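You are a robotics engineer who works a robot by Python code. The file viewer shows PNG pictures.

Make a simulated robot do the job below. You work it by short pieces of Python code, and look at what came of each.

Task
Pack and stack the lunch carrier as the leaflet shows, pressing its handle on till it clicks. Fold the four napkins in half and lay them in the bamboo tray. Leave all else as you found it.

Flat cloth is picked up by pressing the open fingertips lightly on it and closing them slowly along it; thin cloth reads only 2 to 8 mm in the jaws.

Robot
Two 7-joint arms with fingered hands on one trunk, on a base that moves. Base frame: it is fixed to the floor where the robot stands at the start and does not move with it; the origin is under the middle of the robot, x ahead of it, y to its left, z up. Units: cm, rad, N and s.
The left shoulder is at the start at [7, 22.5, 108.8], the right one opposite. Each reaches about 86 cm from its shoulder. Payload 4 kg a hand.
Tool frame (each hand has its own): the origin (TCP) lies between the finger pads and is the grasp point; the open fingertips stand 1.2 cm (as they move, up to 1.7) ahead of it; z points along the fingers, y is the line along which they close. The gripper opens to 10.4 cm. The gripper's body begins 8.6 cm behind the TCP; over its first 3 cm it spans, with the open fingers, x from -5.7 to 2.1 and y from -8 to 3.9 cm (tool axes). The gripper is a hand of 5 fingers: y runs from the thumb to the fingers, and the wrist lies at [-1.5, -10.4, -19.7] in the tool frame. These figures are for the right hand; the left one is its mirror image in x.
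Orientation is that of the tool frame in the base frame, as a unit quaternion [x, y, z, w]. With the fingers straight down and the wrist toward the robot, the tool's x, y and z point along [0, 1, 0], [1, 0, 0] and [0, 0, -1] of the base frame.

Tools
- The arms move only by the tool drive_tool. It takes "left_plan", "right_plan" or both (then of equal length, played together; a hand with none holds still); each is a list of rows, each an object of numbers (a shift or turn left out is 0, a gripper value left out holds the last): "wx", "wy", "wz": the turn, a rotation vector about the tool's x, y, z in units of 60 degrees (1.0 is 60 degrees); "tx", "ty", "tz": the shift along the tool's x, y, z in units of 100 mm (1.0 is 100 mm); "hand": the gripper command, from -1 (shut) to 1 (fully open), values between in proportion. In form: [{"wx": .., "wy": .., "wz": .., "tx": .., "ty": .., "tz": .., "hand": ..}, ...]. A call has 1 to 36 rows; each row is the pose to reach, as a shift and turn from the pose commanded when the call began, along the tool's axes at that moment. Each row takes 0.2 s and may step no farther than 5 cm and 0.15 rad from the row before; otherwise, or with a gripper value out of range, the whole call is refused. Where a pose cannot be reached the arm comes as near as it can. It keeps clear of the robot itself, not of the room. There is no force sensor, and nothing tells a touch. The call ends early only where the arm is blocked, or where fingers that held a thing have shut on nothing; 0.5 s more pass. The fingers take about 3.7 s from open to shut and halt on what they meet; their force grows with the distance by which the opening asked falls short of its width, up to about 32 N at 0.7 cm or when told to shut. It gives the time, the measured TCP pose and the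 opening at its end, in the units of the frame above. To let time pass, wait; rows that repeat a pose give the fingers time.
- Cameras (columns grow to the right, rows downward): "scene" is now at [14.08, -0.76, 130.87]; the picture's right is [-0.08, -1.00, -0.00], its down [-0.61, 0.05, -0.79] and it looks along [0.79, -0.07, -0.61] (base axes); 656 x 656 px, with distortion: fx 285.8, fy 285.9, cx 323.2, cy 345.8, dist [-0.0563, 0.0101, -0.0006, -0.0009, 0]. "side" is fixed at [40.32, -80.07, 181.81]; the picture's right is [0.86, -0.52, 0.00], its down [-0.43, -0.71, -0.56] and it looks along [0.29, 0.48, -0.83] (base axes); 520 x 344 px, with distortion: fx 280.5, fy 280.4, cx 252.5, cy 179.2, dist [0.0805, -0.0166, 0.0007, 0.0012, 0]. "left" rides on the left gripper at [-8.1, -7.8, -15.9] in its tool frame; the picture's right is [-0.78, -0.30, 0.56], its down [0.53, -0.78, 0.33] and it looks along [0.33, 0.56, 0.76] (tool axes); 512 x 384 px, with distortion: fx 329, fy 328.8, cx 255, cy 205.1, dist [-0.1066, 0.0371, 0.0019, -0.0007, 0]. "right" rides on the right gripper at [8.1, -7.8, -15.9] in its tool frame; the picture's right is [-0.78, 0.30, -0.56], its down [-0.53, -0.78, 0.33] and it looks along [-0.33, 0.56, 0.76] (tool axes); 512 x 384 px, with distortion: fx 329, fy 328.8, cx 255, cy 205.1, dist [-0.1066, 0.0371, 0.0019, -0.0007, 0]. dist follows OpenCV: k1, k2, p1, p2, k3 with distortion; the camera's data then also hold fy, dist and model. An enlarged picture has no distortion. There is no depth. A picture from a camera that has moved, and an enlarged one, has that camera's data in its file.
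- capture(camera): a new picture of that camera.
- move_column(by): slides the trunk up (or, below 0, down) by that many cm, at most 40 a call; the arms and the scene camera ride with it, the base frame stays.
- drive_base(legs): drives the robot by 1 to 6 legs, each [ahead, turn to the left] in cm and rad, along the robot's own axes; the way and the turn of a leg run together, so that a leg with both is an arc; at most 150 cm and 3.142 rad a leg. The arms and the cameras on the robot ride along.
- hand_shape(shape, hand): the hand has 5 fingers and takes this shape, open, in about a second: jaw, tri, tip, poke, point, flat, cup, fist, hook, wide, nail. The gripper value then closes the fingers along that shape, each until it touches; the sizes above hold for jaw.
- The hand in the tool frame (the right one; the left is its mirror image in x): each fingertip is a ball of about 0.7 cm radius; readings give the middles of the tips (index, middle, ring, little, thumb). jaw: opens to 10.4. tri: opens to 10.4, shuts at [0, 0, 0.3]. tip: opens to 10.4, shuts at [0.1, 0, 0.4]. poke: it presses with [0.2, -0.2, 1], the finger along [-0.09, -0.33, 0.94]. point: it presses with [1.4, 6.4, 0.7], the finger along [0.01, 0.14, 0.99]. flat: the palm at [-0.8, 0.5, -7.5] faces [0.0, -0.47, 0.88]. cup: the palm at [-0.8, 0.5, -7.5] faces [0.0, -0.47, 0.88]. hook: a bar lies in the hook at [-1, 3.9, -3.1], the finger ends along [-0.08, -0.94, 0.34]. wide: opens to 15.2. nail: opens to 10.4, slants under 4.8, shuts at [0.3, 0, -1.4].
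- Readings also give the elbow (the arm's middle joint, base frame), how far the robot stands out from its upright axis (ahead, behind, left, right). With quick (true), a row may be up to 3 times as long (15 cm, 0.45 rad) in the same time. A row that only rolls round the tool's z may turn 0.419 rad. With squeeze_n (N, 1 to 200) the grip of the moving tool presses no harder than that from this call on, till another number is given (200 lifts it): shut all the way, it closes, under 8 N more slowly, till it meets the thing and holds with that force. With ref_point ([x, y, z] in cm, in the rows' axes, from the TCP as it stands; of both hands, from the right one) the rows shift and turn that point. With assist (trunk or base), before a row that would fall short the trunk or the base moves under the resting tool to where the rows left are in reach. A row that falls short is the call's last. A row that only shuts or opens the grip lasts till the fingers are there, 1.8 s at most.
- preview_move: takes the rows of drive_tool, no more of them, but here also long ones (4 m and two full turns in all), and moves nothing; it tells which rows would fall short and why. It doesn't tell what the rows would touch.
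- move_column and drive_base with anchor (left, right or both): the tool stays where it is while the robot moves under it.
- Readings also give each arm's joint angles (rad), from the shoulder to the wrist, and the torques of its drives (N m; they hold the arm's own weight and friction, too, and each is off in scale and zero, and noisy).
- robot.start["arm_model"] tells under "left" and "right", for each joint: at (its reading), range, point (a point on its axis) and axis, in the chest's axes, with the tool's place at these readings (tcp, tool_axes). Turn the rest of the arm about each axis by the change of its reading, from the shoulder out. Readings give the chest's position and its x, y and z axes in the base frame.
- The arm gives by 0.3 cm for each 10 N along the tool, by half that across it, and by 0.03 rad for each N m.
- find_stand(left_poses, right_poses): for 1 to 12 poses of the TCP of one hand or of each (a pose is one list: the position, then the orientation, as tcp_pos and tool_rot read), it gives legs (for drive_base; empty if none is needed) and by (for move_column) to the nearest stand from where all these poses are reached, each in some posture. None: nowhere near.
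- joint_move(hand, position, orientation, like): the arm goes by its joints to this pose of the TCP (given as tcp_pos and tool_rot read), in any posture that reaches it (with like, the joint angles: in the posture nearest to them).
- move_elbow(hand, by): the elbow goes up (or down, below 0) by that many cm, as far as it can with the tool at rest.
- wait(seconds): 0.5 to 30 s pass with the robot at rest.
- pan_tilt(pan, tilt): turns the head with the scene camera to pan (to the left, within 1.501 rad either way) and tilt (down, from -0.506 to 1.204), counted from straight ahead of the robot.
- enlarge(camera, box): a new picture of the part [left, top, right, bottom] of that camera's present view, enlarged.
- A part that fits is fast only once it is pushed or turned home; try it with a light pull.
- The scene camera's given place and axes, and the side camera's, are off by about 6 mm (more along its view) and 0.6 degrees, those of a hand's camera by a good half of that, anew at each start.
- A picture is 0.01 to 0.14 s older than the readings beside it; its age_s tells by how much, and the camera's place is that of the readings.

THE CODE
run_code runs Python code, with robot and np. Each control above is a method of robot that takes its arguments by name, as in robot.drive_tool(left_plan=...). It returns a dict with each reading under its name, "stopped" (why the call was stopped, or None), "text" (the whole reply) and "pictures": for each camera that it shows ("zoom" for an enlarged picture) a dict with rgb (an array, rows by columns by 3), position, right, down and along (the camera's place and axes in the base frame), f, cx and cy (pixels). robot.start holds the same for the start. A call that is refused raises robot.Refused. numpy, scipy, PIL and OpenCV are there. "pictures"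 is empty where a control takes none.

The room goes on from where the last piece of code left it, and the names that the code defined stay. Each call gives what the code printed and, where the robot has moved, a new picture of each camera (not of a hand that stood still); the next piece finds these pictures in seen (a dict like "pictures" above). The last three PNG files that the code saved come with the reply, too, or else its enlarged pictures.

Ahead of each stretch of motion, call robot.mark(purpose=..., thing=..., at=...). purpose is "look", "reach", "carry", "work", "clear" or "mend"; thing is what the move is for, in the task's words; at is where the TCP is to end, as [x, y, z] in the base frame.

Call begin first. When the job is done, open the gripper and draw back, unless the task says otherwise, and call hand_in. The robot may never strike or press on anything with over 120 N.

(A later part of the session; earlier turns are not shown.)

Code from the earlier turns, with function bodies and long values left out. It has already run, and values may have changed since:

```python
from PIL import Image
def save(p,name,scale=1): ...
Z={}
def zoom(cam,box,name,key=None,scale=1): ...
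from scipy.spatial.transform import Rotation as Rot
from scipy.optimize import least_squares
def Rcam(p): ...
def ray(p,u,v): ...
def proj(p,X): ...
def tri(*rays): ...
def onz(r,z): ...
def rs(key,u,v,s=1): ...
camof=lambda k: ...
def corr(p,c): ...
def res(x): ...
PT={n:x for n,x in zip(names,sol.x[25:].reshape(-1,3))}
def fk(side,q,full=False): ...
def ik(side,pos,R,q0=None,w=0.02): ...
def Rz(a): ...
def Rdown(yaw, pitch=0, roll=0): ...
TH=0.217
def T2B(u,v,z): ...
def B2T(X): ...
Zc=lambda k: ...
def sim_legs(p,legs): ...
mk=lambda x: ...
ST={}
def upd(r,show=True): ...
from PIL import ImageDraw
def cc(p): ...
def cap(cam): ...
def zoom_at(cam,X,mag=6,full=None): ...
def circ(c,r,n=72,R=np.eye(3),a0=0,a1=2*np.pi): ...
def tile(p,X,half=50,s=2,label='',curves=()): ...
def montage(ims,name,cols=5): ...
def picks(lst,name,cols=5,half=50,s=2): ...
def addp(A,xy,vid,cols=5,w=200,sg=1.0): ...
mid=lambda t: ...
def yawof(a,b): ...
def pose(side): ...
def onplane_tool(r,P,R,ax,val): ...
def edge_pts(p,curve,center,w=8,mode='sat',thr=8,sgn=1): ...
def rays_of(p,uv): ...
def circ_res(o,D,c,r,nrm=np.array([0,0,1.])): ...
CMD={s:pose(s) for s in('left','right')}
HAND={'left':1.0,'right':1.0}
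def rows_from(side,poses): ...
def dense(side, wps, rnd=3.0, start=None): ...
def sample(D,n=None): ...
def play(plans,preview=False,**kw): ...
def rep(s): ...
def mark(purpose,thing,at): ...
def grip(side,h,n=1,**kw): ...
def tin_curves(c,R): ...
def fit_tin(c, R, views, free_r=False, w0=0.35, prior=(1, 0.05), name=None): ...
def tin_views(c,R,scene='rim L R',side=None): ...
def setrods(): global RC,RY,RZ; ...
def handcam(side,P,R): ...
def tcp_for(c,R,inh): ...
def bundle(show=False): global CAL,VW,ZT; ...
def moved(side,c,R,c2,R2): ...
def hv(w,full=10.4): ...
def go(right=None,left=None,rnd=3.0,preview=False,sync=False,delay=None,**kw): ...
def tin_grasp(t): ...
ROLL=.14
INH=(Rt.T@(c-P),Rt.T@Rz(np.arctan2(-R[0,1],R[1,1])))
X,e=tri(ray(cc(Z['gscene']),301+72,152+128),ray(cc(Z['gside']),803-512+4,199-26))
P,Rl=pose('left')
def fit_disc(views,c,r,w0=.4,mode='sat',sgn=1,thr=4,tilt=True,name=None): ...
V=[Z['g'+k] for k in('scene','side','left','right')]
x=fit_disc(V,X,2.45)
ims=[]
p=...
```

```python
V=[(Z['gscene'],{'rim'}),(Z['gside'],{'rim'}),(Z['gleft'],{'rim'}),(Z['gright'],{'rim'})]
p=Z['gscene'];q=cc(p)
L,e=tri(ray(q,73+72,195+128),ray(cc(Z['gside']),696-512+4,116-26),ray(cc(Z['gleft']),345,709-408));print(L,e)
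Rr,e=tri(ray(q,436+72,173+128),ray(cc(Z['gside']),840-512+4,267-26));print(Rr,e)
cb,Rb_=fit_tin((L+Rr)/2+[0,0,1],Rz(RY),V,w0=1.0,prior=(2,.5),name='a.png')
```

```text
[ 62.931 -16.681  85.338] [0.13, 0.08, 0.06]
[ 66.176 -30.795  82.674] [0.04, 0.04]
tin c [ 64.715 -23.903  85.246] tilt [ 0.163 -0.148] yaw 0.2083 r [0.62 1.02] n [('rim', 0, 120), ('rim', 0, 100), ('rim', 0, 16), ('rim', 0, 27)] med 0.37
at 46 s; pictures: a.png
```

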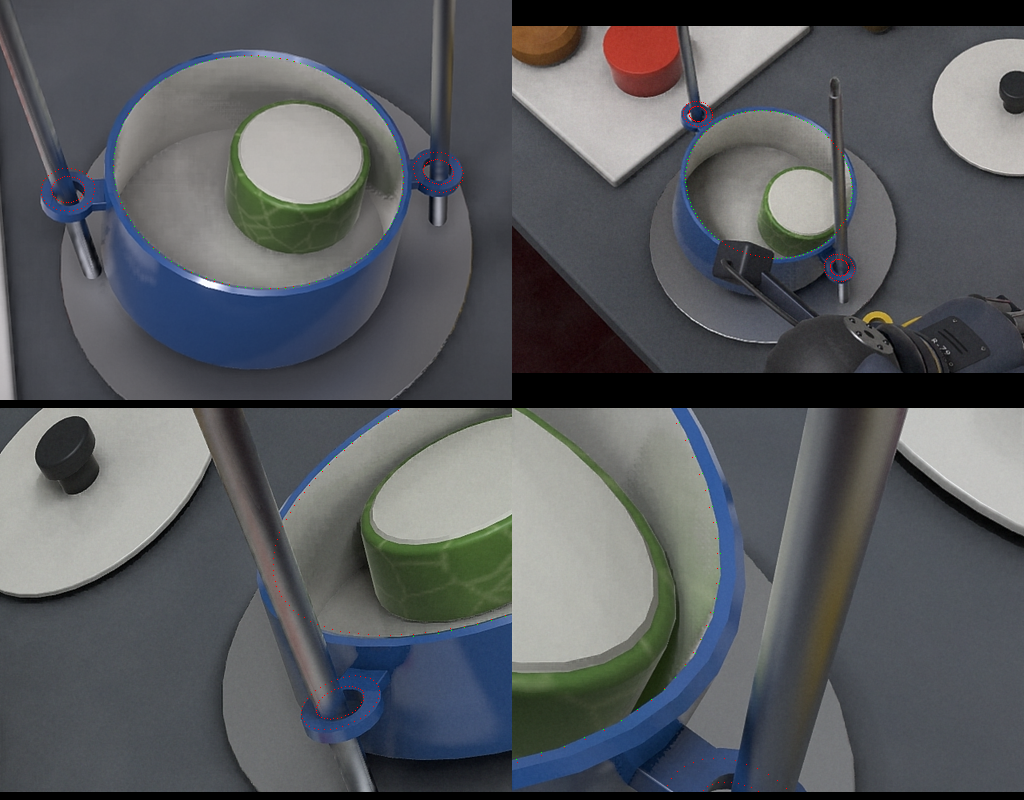

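```python
P,Rl=pose('left')
for n,a,b,x in [('idx pip',(648,303),(679,374),-1.75),('idx dip',(678,355),(688,416),-1.75),('mid pip',(607,236),(707,314),0.0),('th ip',(380,663),(390,450),-1.0),('idx mcp',(515,245),(600,280),-1),('th tip',(412,678),(415,470),0)]:
    ra=rs(cc(Z['h1']),*a,1.3);rb=rs(cc(Z['h2']),*b,2);X,e=tri(ra,rb)
    print(n,Rl.T@(X-P),e,onplane_tool(ra,P,Rl,0,x))
az=np.radians(140);F=np.r_[RC[:2],0]+Rz(TH)@[5.85*np.cos(az),5.85*np.sin(az),0]
Rm=Rdown(TH+az-np.pi)
n=Rb_[:,2];print('rim z there',cb[2]-(n[:2]@(F[:2]-cb[:2]))/n[2])
Tm=F-Rm@[0,4.3,0]
wl=[(Tm+[0,0,92],Rm,None),(Tm+[0,0,88.5],Rm,None,2.5),(Tm+[0,0,85.2],Rm,None,.6)]
go(left=wl,rnd=3,preview=True)
```

```text
idx pip [-2.038  4.524 -3.838] [0.01, 0.01] [-1.75   4.722 -3.399]
idx dip [-1.999  4.489 -1.612] [0.03, 0.03] [-1.75   4.663 -1.185]
mid pip [-0.035  5.875 -3.849] [0.06, 0.06] [ 0.     5.921 -3.694]
th ip [-1.069 -4.829 -2.054] [0.02, 0.02] [-1.    -4.805 -1.92 ]
idx mcp [-1.563  2.873 -8.209] [0.13, 0.13] [-1.     3.26  -7.262]
th tip [-0.445 -4.388  0.068] [0.06, 0.06] [ 0.    -4.23   0.851]
rim z there 86.55714070737794
15 rows; every row is in reach
left fingertips at the last pose, as now bent (base frame): [[59.1, -21.8, 84.8], [59.9, -20.2, 84.8], [56.2, -16.5, 90.7], [56.6, -15.4, 91.4], [51.9, -17.0, 84.9]]
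at 46 s; pictures: scene, side
```

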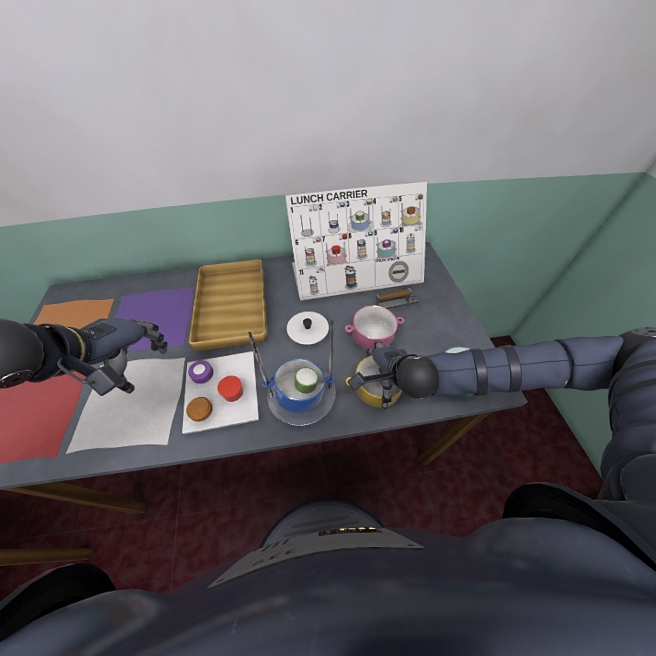

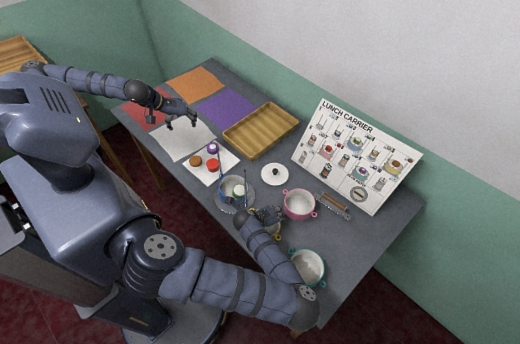

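```python
HM=np.array([[-.9,4.3,.4,.8],[.9,4.3,.4,.8],[-.9,4.6,-3.8,1.1],[.9,5.9,-3.8,1.1],[-1,3,-8,1.3],[1,3.2,-8,1.3],[3,2.7,-8,1.3],[4.7,1.5,-8.5,1.2],[2.7,2.5,-3.8,1],[4.3,1.5,-4.2,1],[4.6,-1,-10.5,1.3],[4.6,-4,-13,1.3],[0,-4.4,.3,.8],[0,-4.8,-2,1.1],[-.5,-3,-7,2],[-8.3,-8.3,-16.7,3],[-4,-9,-17,1.5],[1.5,-10.4,-19.7,5],[1.5,-6,-14.5,3.8]])
def rodclear(side,poses,M=HM):
    best=(99,)
    for i,(P,R,h) in enumerate(poses):
        X=P+(M[:,:3]*([1,1,1] if side=='left' else [-1,1,1]))@R.T
        for n in('rodL_top','rodR_top'):
            t=PT[n];d=np.sqrt(((X[:,:2]-t[:2])**2).sum(1)+np.maximum(X[:,2]-t[2],0)**2)-M[:,3]-.4
            if d.min()<best[0]: best=(round(float(d.min()),2),i,n,int(d.argmin()))
    return best
wl=[(T2B(-11,15,96),Rm,None),(Tm+[0,0,91]-Rm[:,1]*.8,Rm,None),(Tm+[0,0,88.3],Rm,None,2),(Tm+[0,0,85.2],Rm,None,.6)]
print(rodclear('left',sample(dense('left',wl,3),100)))
mark('mend','blue tin',Tm+[0,0,85.2])
if rodclear('left',sample(dense('left',wl,3),100))[0]>1:
    r=go(left=wl,rnd=3);print(ST['left_fingertips'])
    X=np.r_[RC[:2],84.24]
    cb,Rb_=fit_tin(X,Rz(RY),[(zoom_at('scene',X,5),{'rim'}),(zoom_at('side',X,6),{'rim'}),(cap('left'),{'rim'})],w0=.6,prior=(2,.5),name='a.png')
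```

```text
(2.07, 99, 'rodL_top', 6)
left t 46.8 at [53.45 -5.25 98.2 ] err [-2.245 13.746 13.   ] rot err [ 0.058 -0.019  0.11 ] open 7.26 q [1.23, 1.351, -1.463, 2.512, 0.901, -1.014, 0.705] chest z 123.57
[[-0.86, 4.25, 0.37], [0.91, 4.36, 0.34], [2.56, -0.7, -5.45], [3.6, -0.7, -6.16], [-0.02, -4.34, 0.31]]
tin c [ 64.725 -23.88   85.221] tilt [ 0.162 -0.151] yaw 0.2082 r [0.62 1.02] n [('rim', 0, 120), ('rim', 0, 100), ('rim', 0, 120)] med 0.59
at 47 s; pictures: scene, left, side, a.png
```

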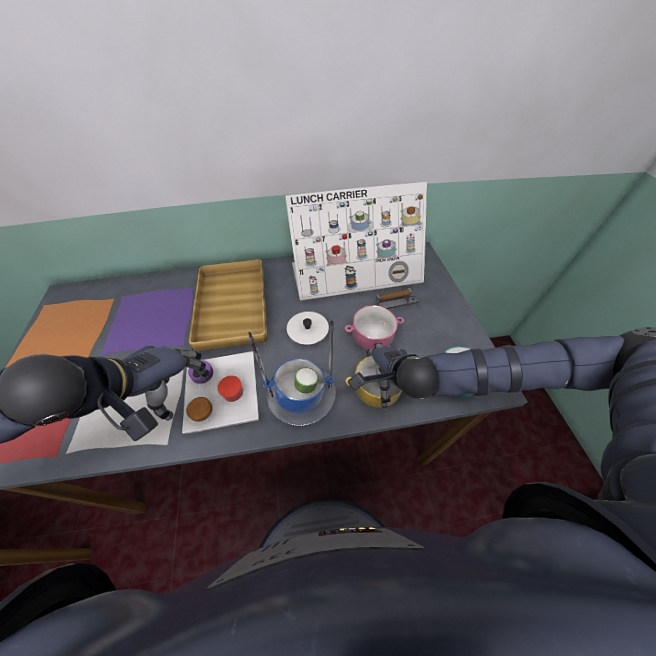

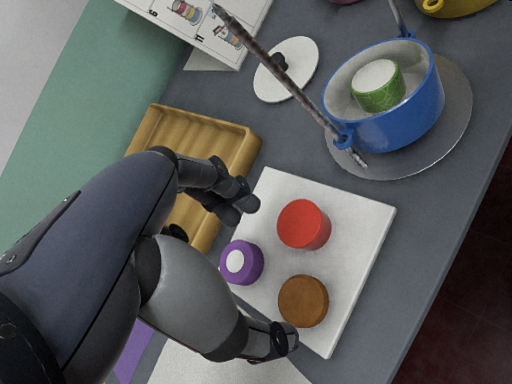

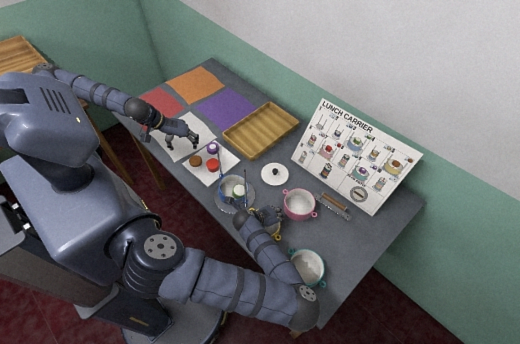

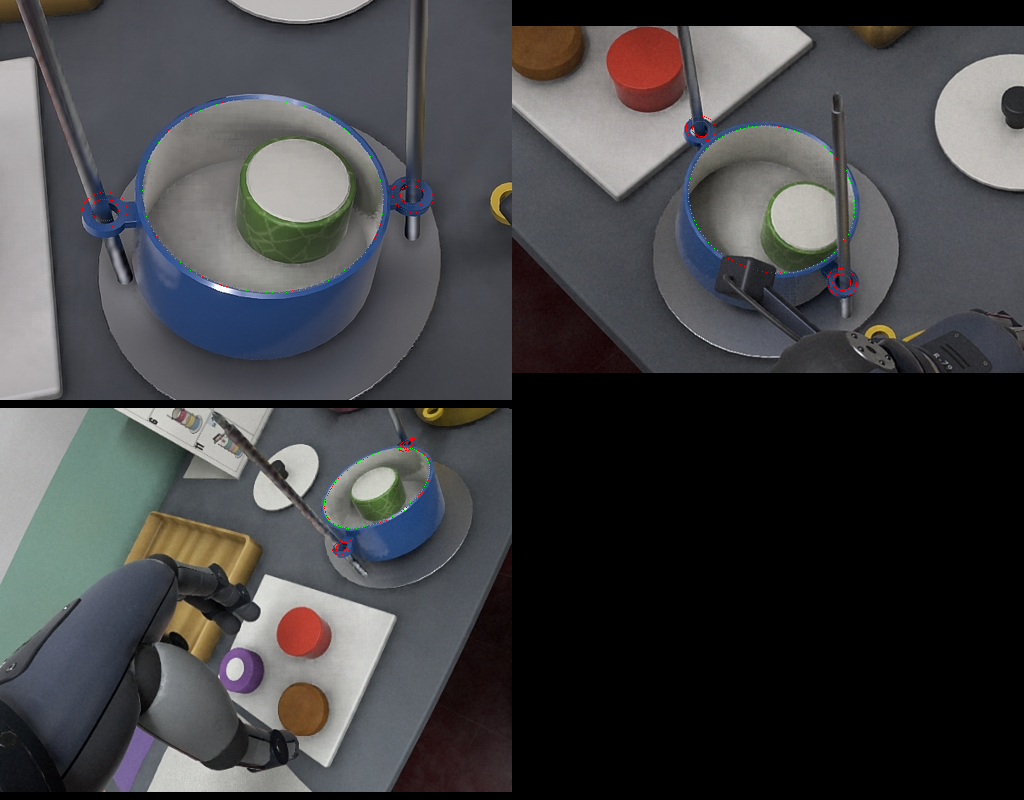

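```python
print(r['text'][:600])
CMD['left']=pose('left')
def play(plans,preview=False,check=True,**kw):
    n=max(len(v) for v in plans.values())
    for s in plans: plans[s]=plans[s]+[plans[s][-1]]*(n-len(plans[s]))
    if preview or check:
        st=max(1,int(np.ceil(n/36)));ids=list(range(n-1,-1,-st))[::-1]
        r=robot.preview_move(**{s+'_plan':rows_from(s,[v[i] for i in ids]) for s,v in plans.items()})
        ok='every row is in reach' in r['text']
        if preview or not ok: print(n,'rows;',r['text'])
        if preview: return ok
        if not ok: raise RuntimeError('not in reach; nothing moved')
    for i in range(0,n,36):
        r=upd(robot.drive_tool(**{s+'_plan':rows_from(s,v[i:i+36]) for s,v in plans.items()},**kw));bad=bool(r.get('stopped'))
        for s,v in plans.items():
            e=v[i:i+36][-1];CMD[s]=(e[0].copy(),e[1].copy())
            if e[2] is not None: HAND[s]=e[2]
            if np.linalg.norm(pose(s)[0]-e[0])>1.5: bad=True
        if bad:
            print(r['text'][:500])
            for s in plans: rep(s);CMD[s]=pose(s)
            raise RuntimeError('call ended short')
    for s in plans: rep(s)
    return r
def grip(side,h,n=1,**kw):
    return play({side:[(CMD[side][0],CMD[side][1],h)]*n},check=False,**kw)
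print(robot.preview_move(left_plan=[{'tx':0.0}])['text'])
P,Rl=pose('left');print(P+np.array(ST['left_fingertips'])@Rl.T)
wl=[(T2B(-8,17,91.5),Rm,None),(Tm+[0,0,90.5]-Rm[:,1]*.8,Rm,None),(Tm+[0,0,88.3],Rm,None,2),(Tm+[0,0,85.2],Rm,None,.6)]
print(rodclear('left',sample(dense('left',wl,3),100)))
go(left=wl,preview=True)
```

```text
t: 46.8
left_tcp_pos: [53.45, -5.25, 98.2]
left_tool_rot: [0.825, 0.564, 0.023, -0.02]
left_opening: 7.26
left_shape: tri
left_fingertips: [[-0.86, 4.25, 0.37], [0.91, 4.36, 0.34], [2.56, -0.7, -5.45], [3.6, -0.7, -6.16], [-0.02, -4.34, 0.31]]
left_joint angles: [1.23, 1.351, -1.463, 2.512, 0.901, -1.014, 0.705]
left_joint torques: [10.47, 6.12, 6.5, 2.56, -0.85, 0.87, 0.27]
left_elbow: [24.5, 22.8, 120.7]
left hand out of reach, approached as far as the arm can: row 4 (row 4: joint 4 at its end (1 is at the shoulder); short by 2.3 cm and 0.035 rad)
right_tcp_pos: [67.37, -42.53, 81.96]
right_
every row is in reach
left fingertips at the last pose, as now bent (base frame): [[57.2, -7.6, 97.7], [57.9, -5.9, 97.8], [53.7, -3.0, 103.8], [54.0, -1.9, 104.6], [49.5, -3.7, 97.9]]
[[ 57.104  -7.57   97.749]
 [ 57.848  -5.965  97.885]
 [ 53.642  -2.937 103.8  ]
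 [ 54.008  -2.011 104.571]
 [ 49.403  -3.676  97.92 ]]
(1.69, 35, 'rodL_top', 3)
13 rows; every row is in reach
left fingertips at the last pose, as now bent (base frame): [[59.2, -21.8, 84.8], [60.0, -20.2, 84.8], [56.3, -16.5, 90.7], [56.7, -15.4, 91.4], [52.0, -17.0, 84.9]]
at 47 s; pictures: scene, side
```

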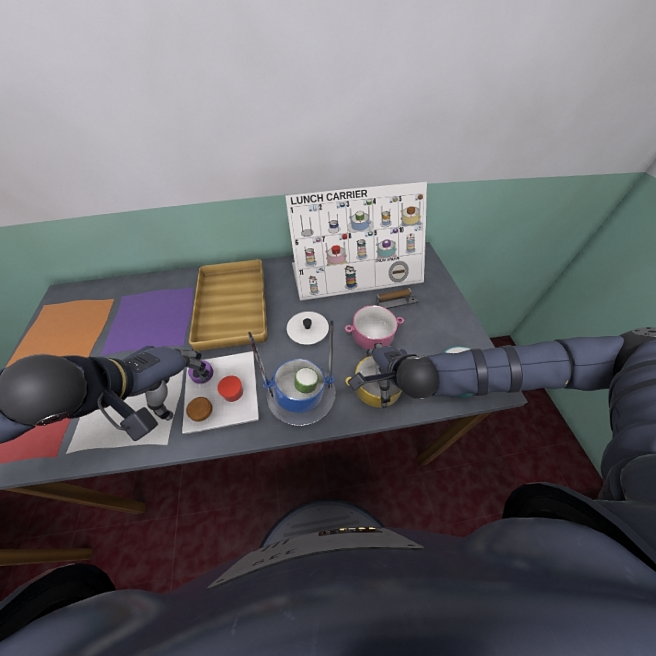

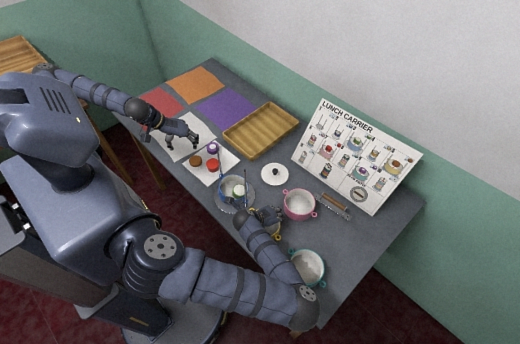

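```python
mark('mend','blue tin',Tm+[0,0,85.2])
r=go(left=wl,rnd=3);print(ST['left_fingertips'])
X=np.r_[RC[:2],84.24]
cb,Rb_=fit_tin(X,Rz(RY),[(zoom_at('scene',X,5),{'rim'}),(zoom_at('side',X,6),{'rim'}),(cap('left'),{'rim'})],w0=.6,prior=(2,.5),name='a.png')
```

```text
left t 49.8 at [ 55.78 -19.01  85.28] err [ 0.085 -0.014  0.08 ] rot err [-0.005 -0.003  0.001] open 7.26 q [0.967, 0.817, -1.648, 2.264, 0.386, -1.037, 0.99] chest z 123.55
[[-0.81, 4.32, 0.39], [0.91, 4.36, 0.34], [2.56, -0.7, -5.45], [3.6, -0.7, -6.16], [-0.02, -4.34, 0.31]]
tin c [ 64.446 -23.565  84.272] tilt [-0.002  0.004] yaw 0.2202 r [0.62 1.02] n [('rim', 0, 94), ('rim', 0, 77), ('rim', 0, 102)] med 0.45
at 50 s; pictures: scene, left, side, a.png
```

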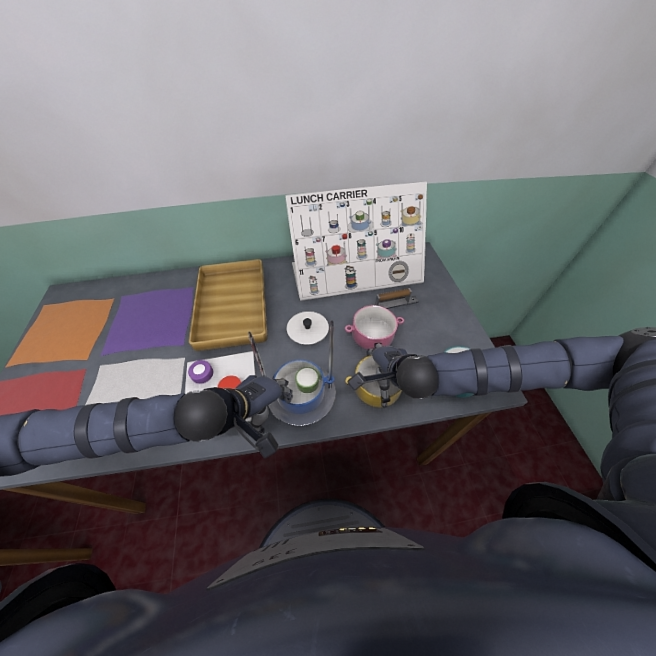

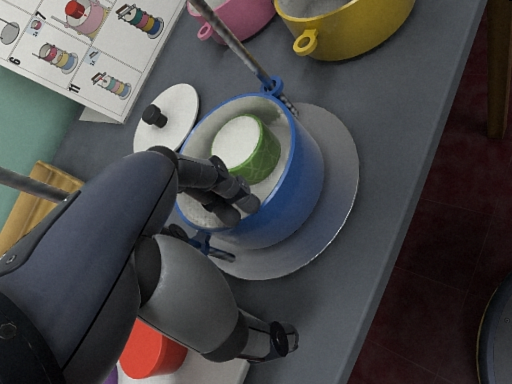

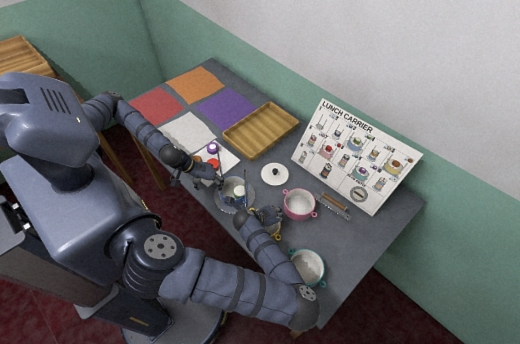

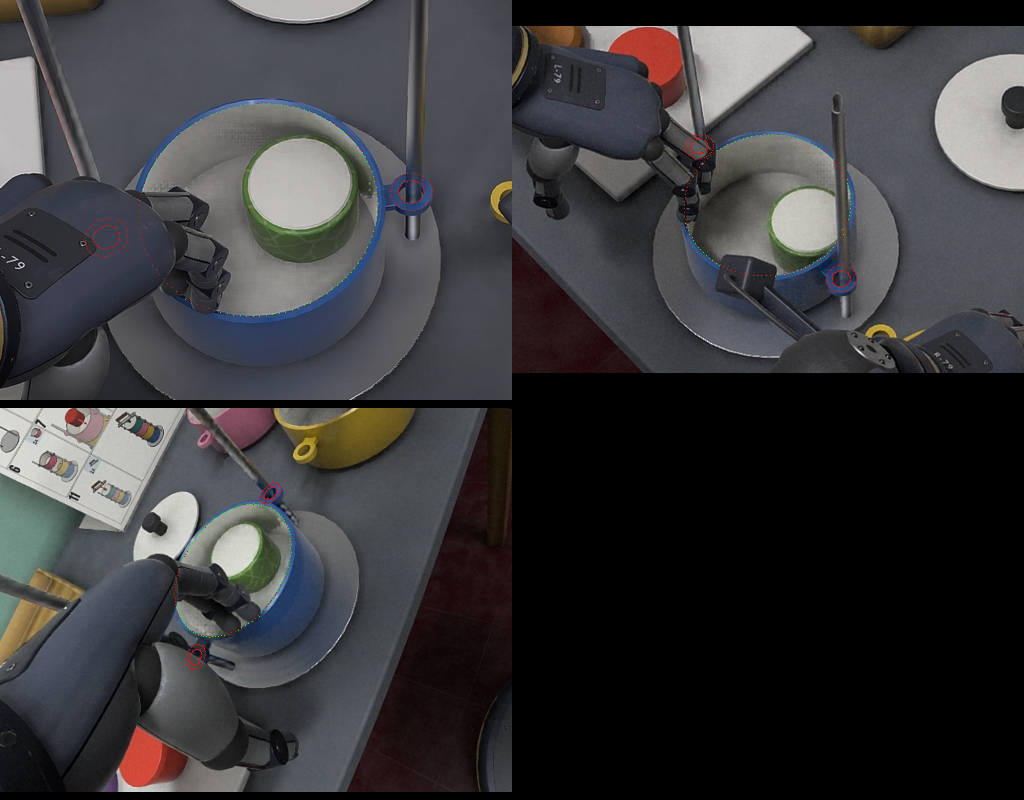

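```python
BELOW=cb.copy()
Pg,Rg=tcp_for([RC[0],RC[1],RZ+2.6],Rz(RY),INH)
P0=CMD['right'][0]
wr=[(np.r_[P0[:2],110.6],None,None),(np.r_[Pg[:2],110.6],Rg,None),(Pg,Rg,None,2.5)]
wl=[(Tm+[0,0,90.5]-Rm[:,1]*.8,Rm,None,2.5),(T2B(-8,17,91.5),Rm,None),(T2B(-1.7,25,91),Rdown(TH-.5),None)]
print(rodclear('left',sample(dense('left',wl,3),100)))
def tinclear(poses,inh):
    best=99
    for P,R,h in poses:
        c=P+R@inh[0]
        for n in('rodL_top','rodR_top'):
            t=PT[n];dr=np.linalg.norm(c[:2]-t[:2])-6.3;dz=c[2]-5.7-t[2];best=min(best,max(dr,dz))
    return round(best,2)
print(tinclear(sample(dense('right',wr,3),200),INH))
mark('carry','yellow tin',Pg)
r=go(right=wr,left=wl,rnd=3)
def measure_held(name='a.png'):
    P,Rt=pose('right');c=P+Rt@INH[0];R=Rt@INH[1];print('pred',c)
    return fit_tin(c,R,tin_views(c,R),name=name)
c,R=measure_held();print(RC,RY)
A1=picks([('scene',n) for n in['rodL_top','rodR_top']]+[('right','rodL_sh')],'b.png',cols=5,half=100,s=1)
```

```text
(1.69, 41, 'rodL_top', 3)
0.89
right t 53.2 at [ 64.56 -23.02 105.33] err [0.012 0.085 0.02 ] rot err [0.003 0.    0.002] open 11.96 q [1.574, 0.332, -1.529, 2.105, 0.949, -1.717, 1.709] chest z 123.61
left t 53.2 at [57.59  0.44 91.01] err [0.132 0.037 0.01 ] rot err [-0.002 -0.001  0.002] open 7.29 q [1.134, 1.349, -1.569, 2.225, 0.841, -0.735, 0.642] chest z 123.61
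pred [ 64.706 -23.613 107.051]
tin c [ 64.665 -23.537 106.982] tilt [0.003 0.008] yaw 0.2146 r [0.63 1.02] n [('rim', 0, 76), ('h', 1, 25), ('o', 1, 16), ('rim', 0, 75), ('h', 1, 25), ('o', 1, 19), ('h', -1, 26), ('o', -1, 19)] med 0.39
[ 64.692 -23.693 104.433] 0.22016325870809092
at 53 s; pictures: scene, right, left, side, a.png, b.png
```

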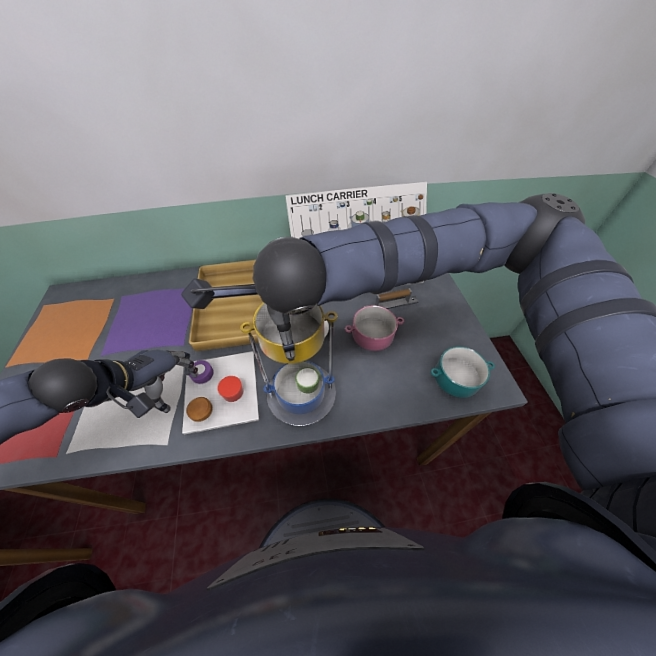

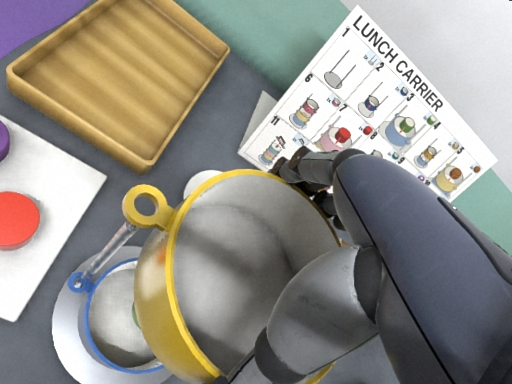

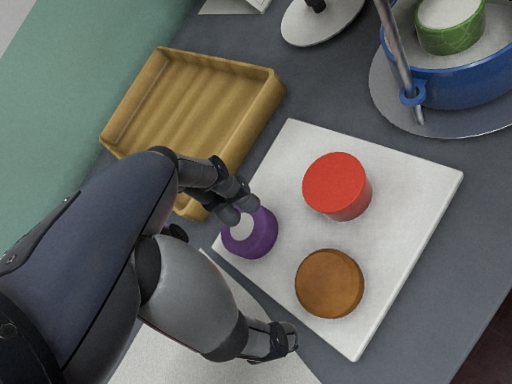

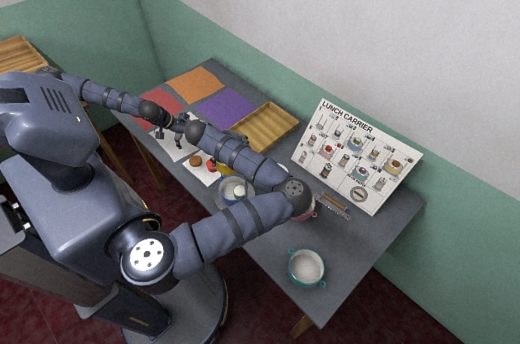

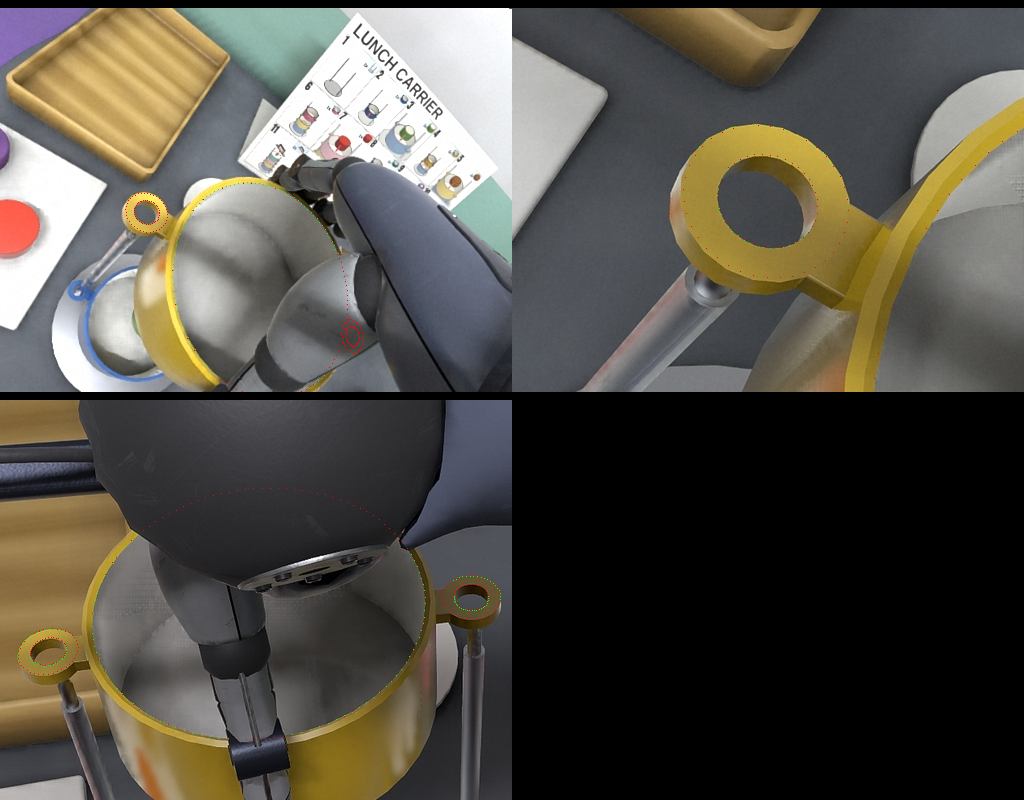

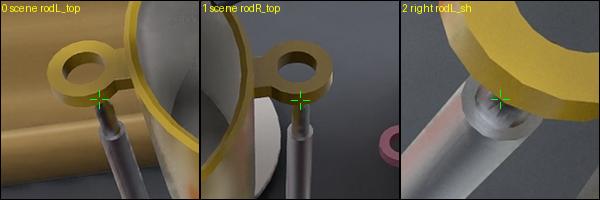

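```python
X=np.r_[RC[:2],84.24]
BELOW,_=fit_tin(X,Rz(RY),[(zoom_at('scene',X,6),{'rim'}),(zoom_at('side',X,6),{'rim'}),(cap('left'),{'rim'}),(cap('right'),{'rim'})],w0=.4,prior=(2,.02))
def slide_down(c,R,zend,what):
    Pa,Ra=moved('right',c,R,[RC[0],RC[1],106.2],Rz(RY))
    d=np.r_[(BELOW[:2]-RC[:2])*.6,0];at=lambda z:Pa+[0,0,z-106.2]
    w=[(Pa,Ra,None,1.2),(at(max(103,zend+2.6)),Ra,None,1.2)]
    if zend<100: w.append((at(zend+1.6)+d,Ra,None,2.6))
    w.append((at(zend)+d,Ra,None,.6))
    mark('carry',what,w[-1][0]);go(right=w,rnd=.3)
    X=np.r_[RC[:2],zend]
    return fit_tin(X,Rz(RY),tin_views(X,Rz(RY),scene='rim'),name='a.png')
c,R=slide_down(c,R,89.5,'yellow tin');print(ST['right_fingertips'])
```

```text
tin c [ 64.489 -23.563  84.209] tilt [ 0.002 -0.006] yaw 0.2202 r [0.62 1.02] n [('rim', 0, 109), ('rim', 0, 109), ('rim', 0, 39), ('rim', 0, 67)] med 0.66
right t 55.9 at [ 64.55 -23.11  87.83] err [ 0.094  0.059 -0.001] rot err [ 0.002 -0.003 -0.003] open 11.64 q [1.295, 0.316, -1.834, 1.981, 0.529, -1.503, 1.831] chest z 123.57
tin c [ 64.627 -23.624  89.464] tilt [-0.008  0.005] yaw 0.2148 r [0.62 1.02] n [('rim', 0, 72), ('h', 1, 25), ('o', 1, 10), ('rim', 0, 38)] med 0.39
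[[0.72, 6.64, -0.18], [-1.14, 6.45, 0.11], [-2.78, 6.09, -0.09], [-4.27, 5.66, -2.0], [0.1, -6.92, -0.32]]
at 56 s; pictures: scene, right, side, a.png
```

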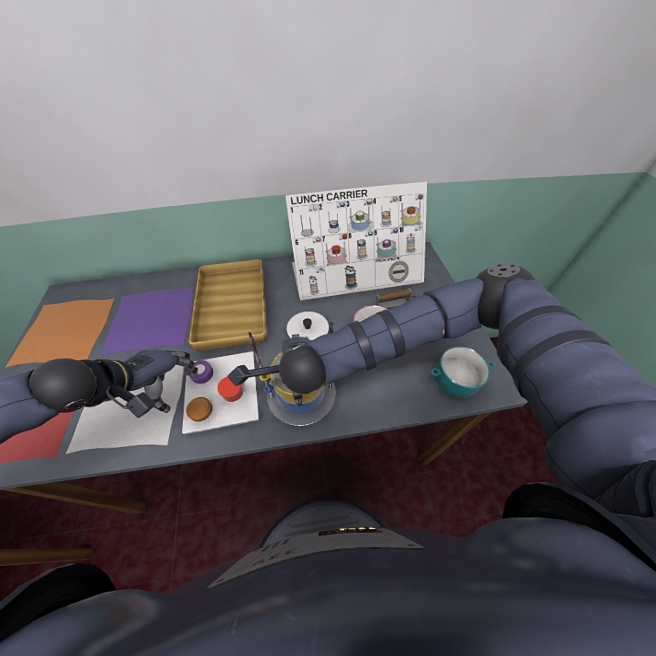

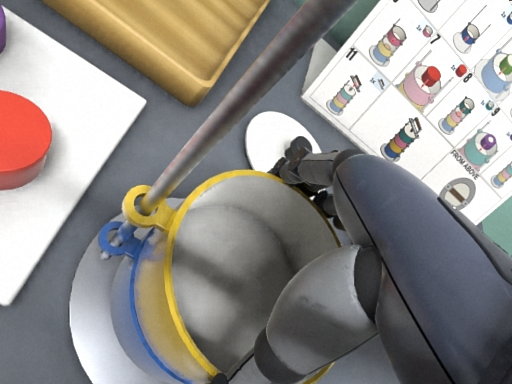

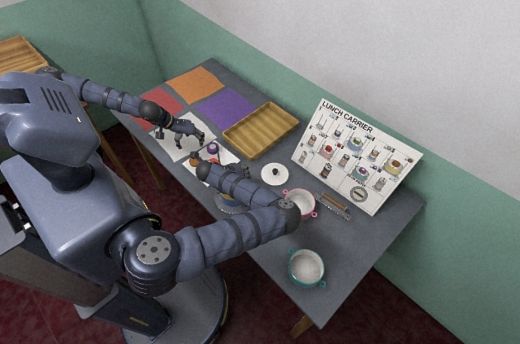

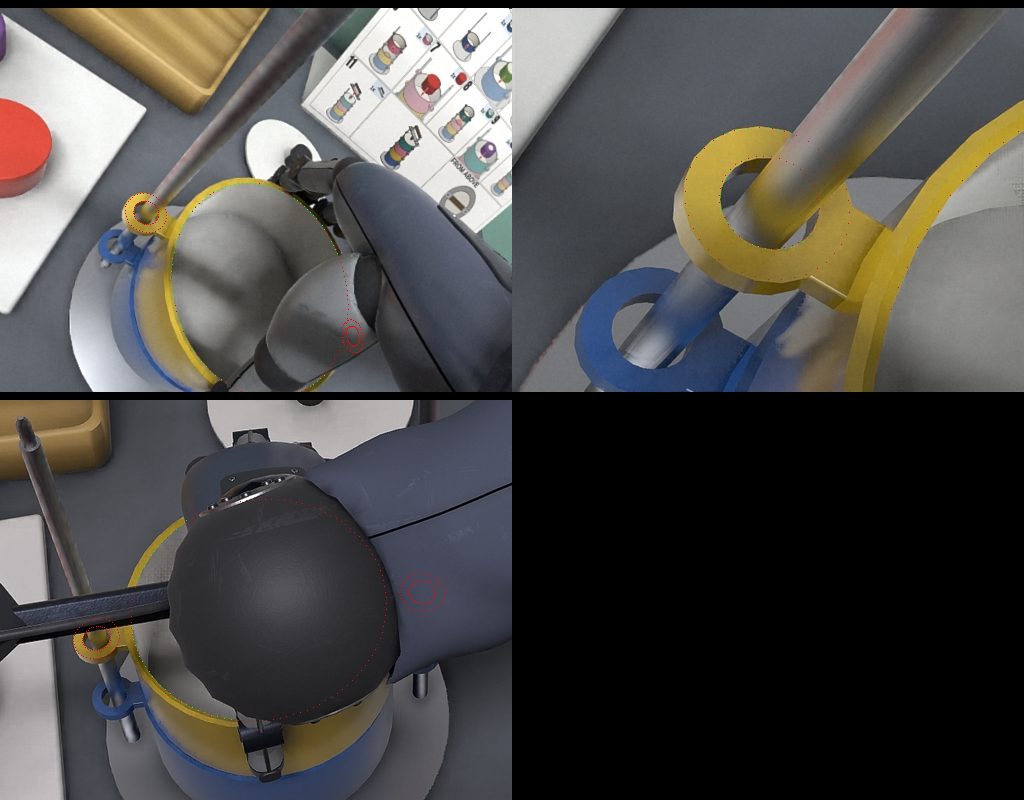

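```python
G,Rb=tin_grasp('pink')
mark('clear','yellow tin',CMD['right'][0]+[0,0,19])
grip('right',.82)
mark('reach','brown cake',np.r_[PT['brown'][:2],80.5])
r=upd(robot.hand_shape(shape='tip',hand='left'));print(r['left_fingertips'],r['left_opening']);HAND['left']=1.0
P,Rl=pose('left')
p=zoom_at('scene',P+Rl@[0,0,-4],6);save(p,'a.png',1.3);Z['h1']=p
p=zoom_at('side',P+Rl@[0,0,-4],6);save(p,'b.png',2);Z['h2']=p
for n,r0 in(('brown',2.15),):
    x=fit_disc([zoom_at('left',PT[n],3),zoom_at('scene',PT[n],6)],PT[n]-[0,0,.5],2.7,sgn=-1,tilt=False)
```

```text
right t 57.4 at [ 64.45 -23.1   87.83] err [-0.006  0.069 -0.001] rot err [ 0.004 -0.004 -0.003] open 13.99 q [1.293, 0.314, -1.834, 1.983, 0.527, -1.506, 1.833] chest z 123.57
[[0.03, 5.52, 0.25], [0.87, -0.3, -4.61], [2.56, -0.7, -5.45], [3.6, -0.7, -6.16], [-0.01, -5.96, 0.23]] 9.37
[57.89  -0.028 80.775  2.89  -0.    -0.   ] [58, 54] 0.7252596570414143
at 60 s; pictures: scene, right, left, side, a.png, b.png
```

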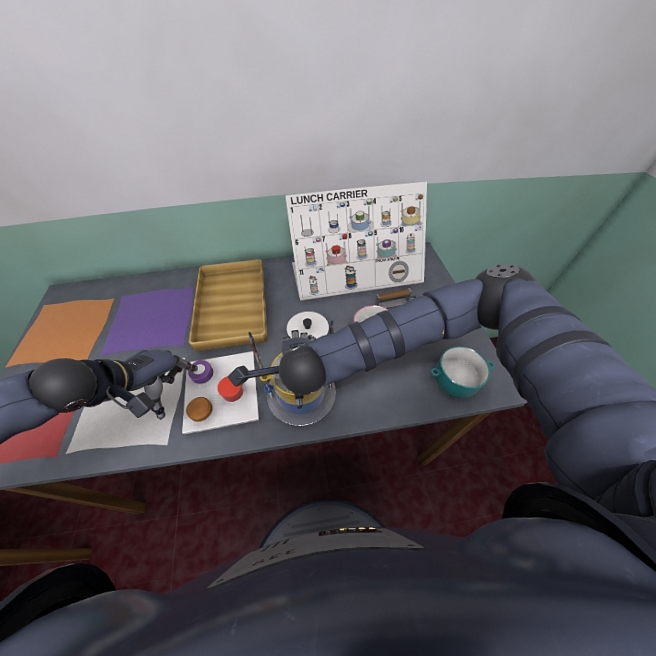

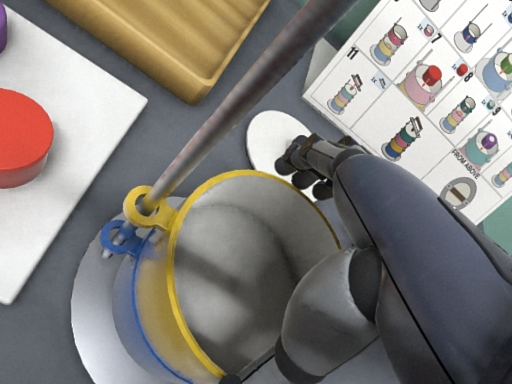

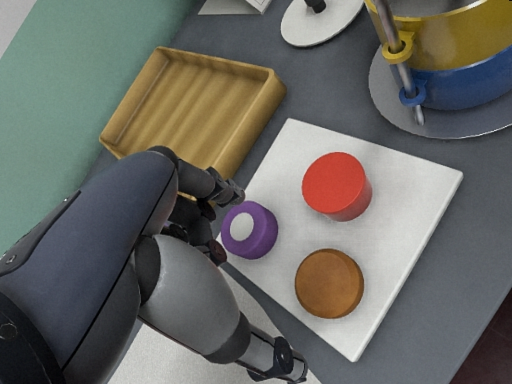

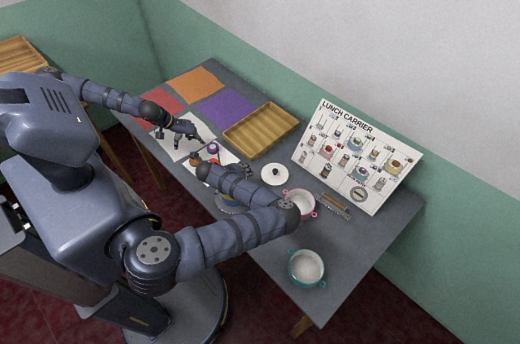

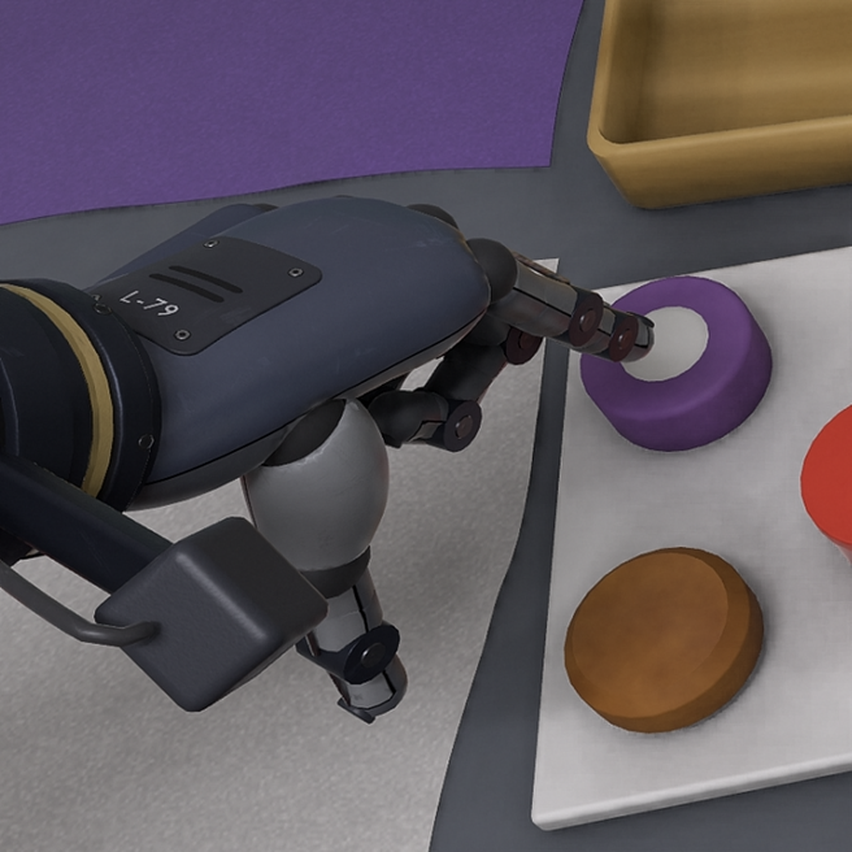

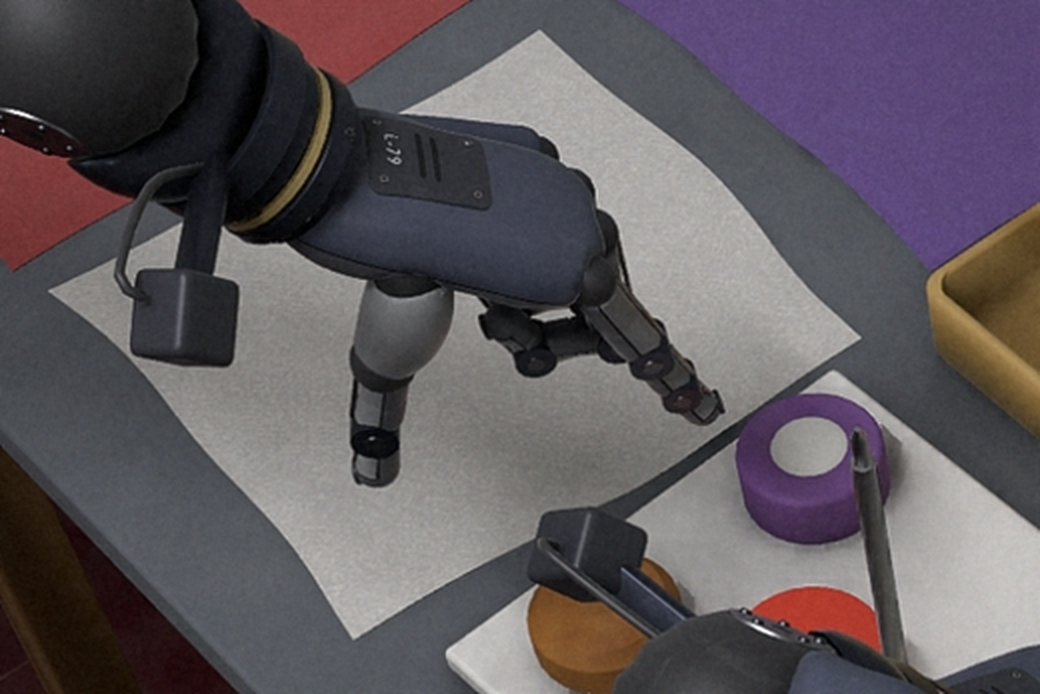

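```python
P0,R0=CMD['right']
wr=[(np.r_[P0[:2],106.5],None,None,4),(T2B(5,-14,107),None,None),(G+[0,0,10],Rb,.8),(G,Rb,.8,2.5)]
Gf=np.array([57.82,-0.08,80.6]);Rf=Rdown(TH-.2,0,ROLL)
wl=[(Gf+[0,0,5],Rf,hv(7.4)),(Gf,Rf,hv(7.4),1.8)]
HMR=HM.copy();HMR[[0,1],1]=7.7;HMR[[2,3],1]=6.2;HMR[12,1]=-7.8;HMR[13,1]=-6.8
print(rodclear('right',sample(dense('right',wr,4),150),HMR))
mark('reach','brown cake',Gf)
r=go(right=wr,left=wl,rnd=4,delay={'left':8})
X=np.r_[RC[:2],89.4]
BELOW,Rb_=fit_tin(X,Rz(RY),[(zoom_at('scene',X,6),{'rim'}),(zoom_at('side',X,6),{'rim'})],w0=.4,prior=(2,.2))
r=grip('left',hv(4.2),squeeze_n=4);print(ST['left_fingertips'])
```

```text
(1.81, 0, 'rodR_top', 10)
right t 63.8 at [ 84.17 -41.97  81.92] err [-0.016  0.049  0.17 ] rot err [ 0.003  0.    -0.001] open 13.85 q [1.169, 0.773, -1.674, 1.562, 0.628, -0.827, 1.18] chest z 123.57
left t 63.8 at [57.89 -0.06 80.62] err [0.07 0.02 0.02] rot err [ 0.    -0.002 -0.003] open 7.72 q [0.885, 1.098, -1.623, 2.114, 0.211, -1.011, 1.241] chest z 123.57
tin c [ 64.557 -23.666  89.427] tilt [ 0.001 -0.001] yaw 0.2202 r [0.62 1.02] n [('rim', 0, 120), ('rim', 0, 111)] med 0.3
left t 65.1 at [57.92 -0.06 80.58] err [ 0.1   0.02 -0.02] rot err [ 0.    -0.002 -0.003] open 5.24 q [0.885, 1.098, -1.623, 2.112, 0.211, -1.011, 1.241] chest z 123.57
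[[0.03, 3.17, 0.4], [0.88, -0.4, -5.2], [2.47, -0.67, -5.99], [3.52, -0.7, -6.65], [-0.04, -3.58, 0.28]]
at 65 s; pictures: scene, right, left, side, 305_zoom.png, 307_zoom.png
```

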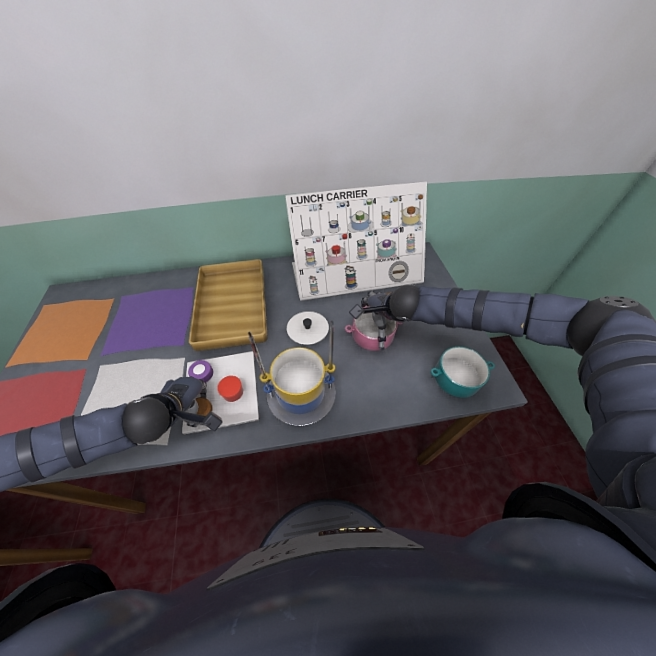

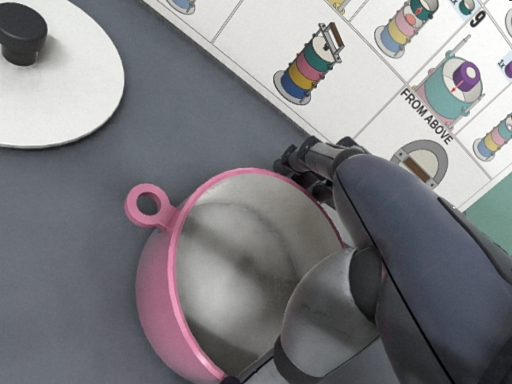

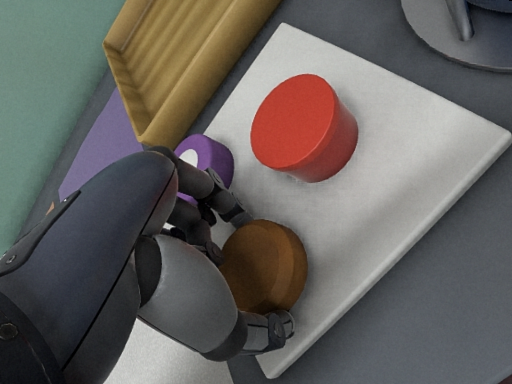

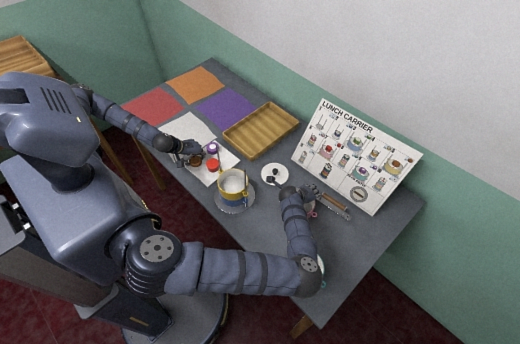

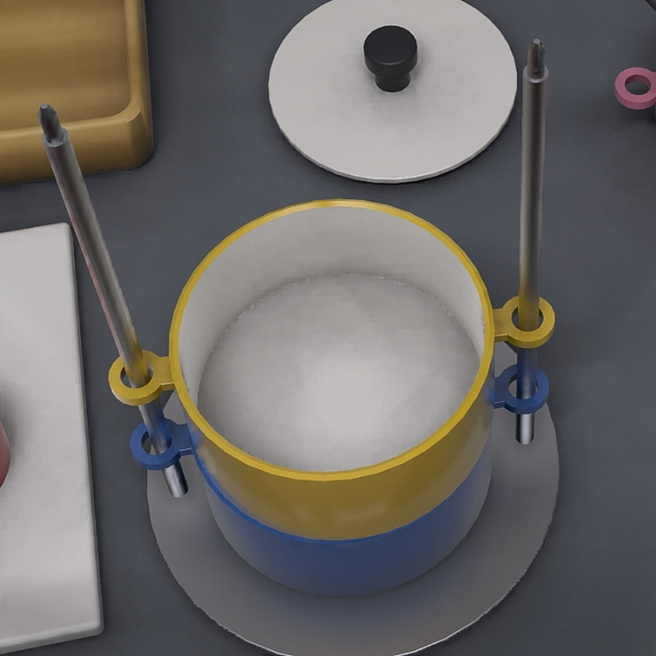

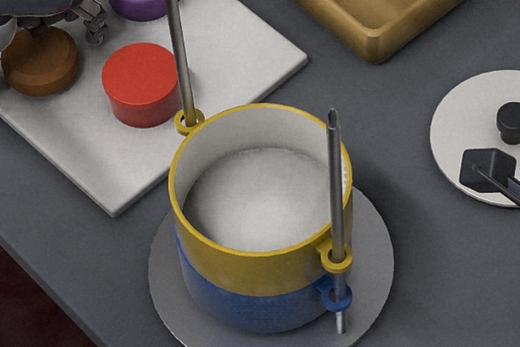

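```python
HMT=HM.copy();HMT[0]=[0,3.9,.4,.8];HMT[1]=[.9,.5,-3.2,1];HMT[2]=[-.5,3.9,-3.8,1.1];HMT[3]=[.9,2.6,-3.8,1.1]
FOOD=np.array([[2,0,1,1.2],[-2,0,1,1.2],[0,2,1,1.2],[0,-2,1,1.2]])
def carry_food(what,Gf,Rf,rim,dz=0):
    Rp=Rdown(RY,0,ROLL);Gp=np.r_[BELOW[:2],Gf[2]+rim-83.94+dz]+Rz(RY)@[.15,-.2,0]
    g=B2T(Gf)
    wl=[(Gf+[0,0,8],Rf,None),(T2B(g[0]*.7,min(g[1],16),102),None,None),(T2B(g[0]*.3,11,108.6),Rp,None),(np.r_[Gp[:2],108.6],Rp,None),(Gp+[0,0,2.2],Rp,None),(Gp,Rp,None,.9)]
    cl=rodclear('left',sample(dense('left',wl,3.5),200),np.r_[HMT,FOOD]);print(cl)
    assert cl[0]>1
    mark('carry',what,Gp);go(left=wl,rnd=3.5);print(ST['left_fingertips'])
    p=zoom_at('left',Gp,2);save(p,'a.png',1.5)
    return Gp,Rp
Gp,Rp=carry_food('brown cake',Gf,Rf,BELOW[2])
```

```text
(1.14, 91, 'rodL_top', 20)
left t 69.4 at [ 64.83 -23.89  86.07] err [ 0.083 -0.061 -0.017] rot err [-0.006 -0.002 -0.   ] open 5.16 q [1.372, 0.216, -1.955, 1.895, 0.632, -1.532, 1.85] chest z 123.68
[[0.03, 3.17, 0.4], [0.9, -0.41, -5.49], [2.51, -0.59, -6.23], [3.69, -0.76, -6.89], [-0.04, -3.58, 0.28]]
at 69 s; pictures: scene, left, side, a.png
```

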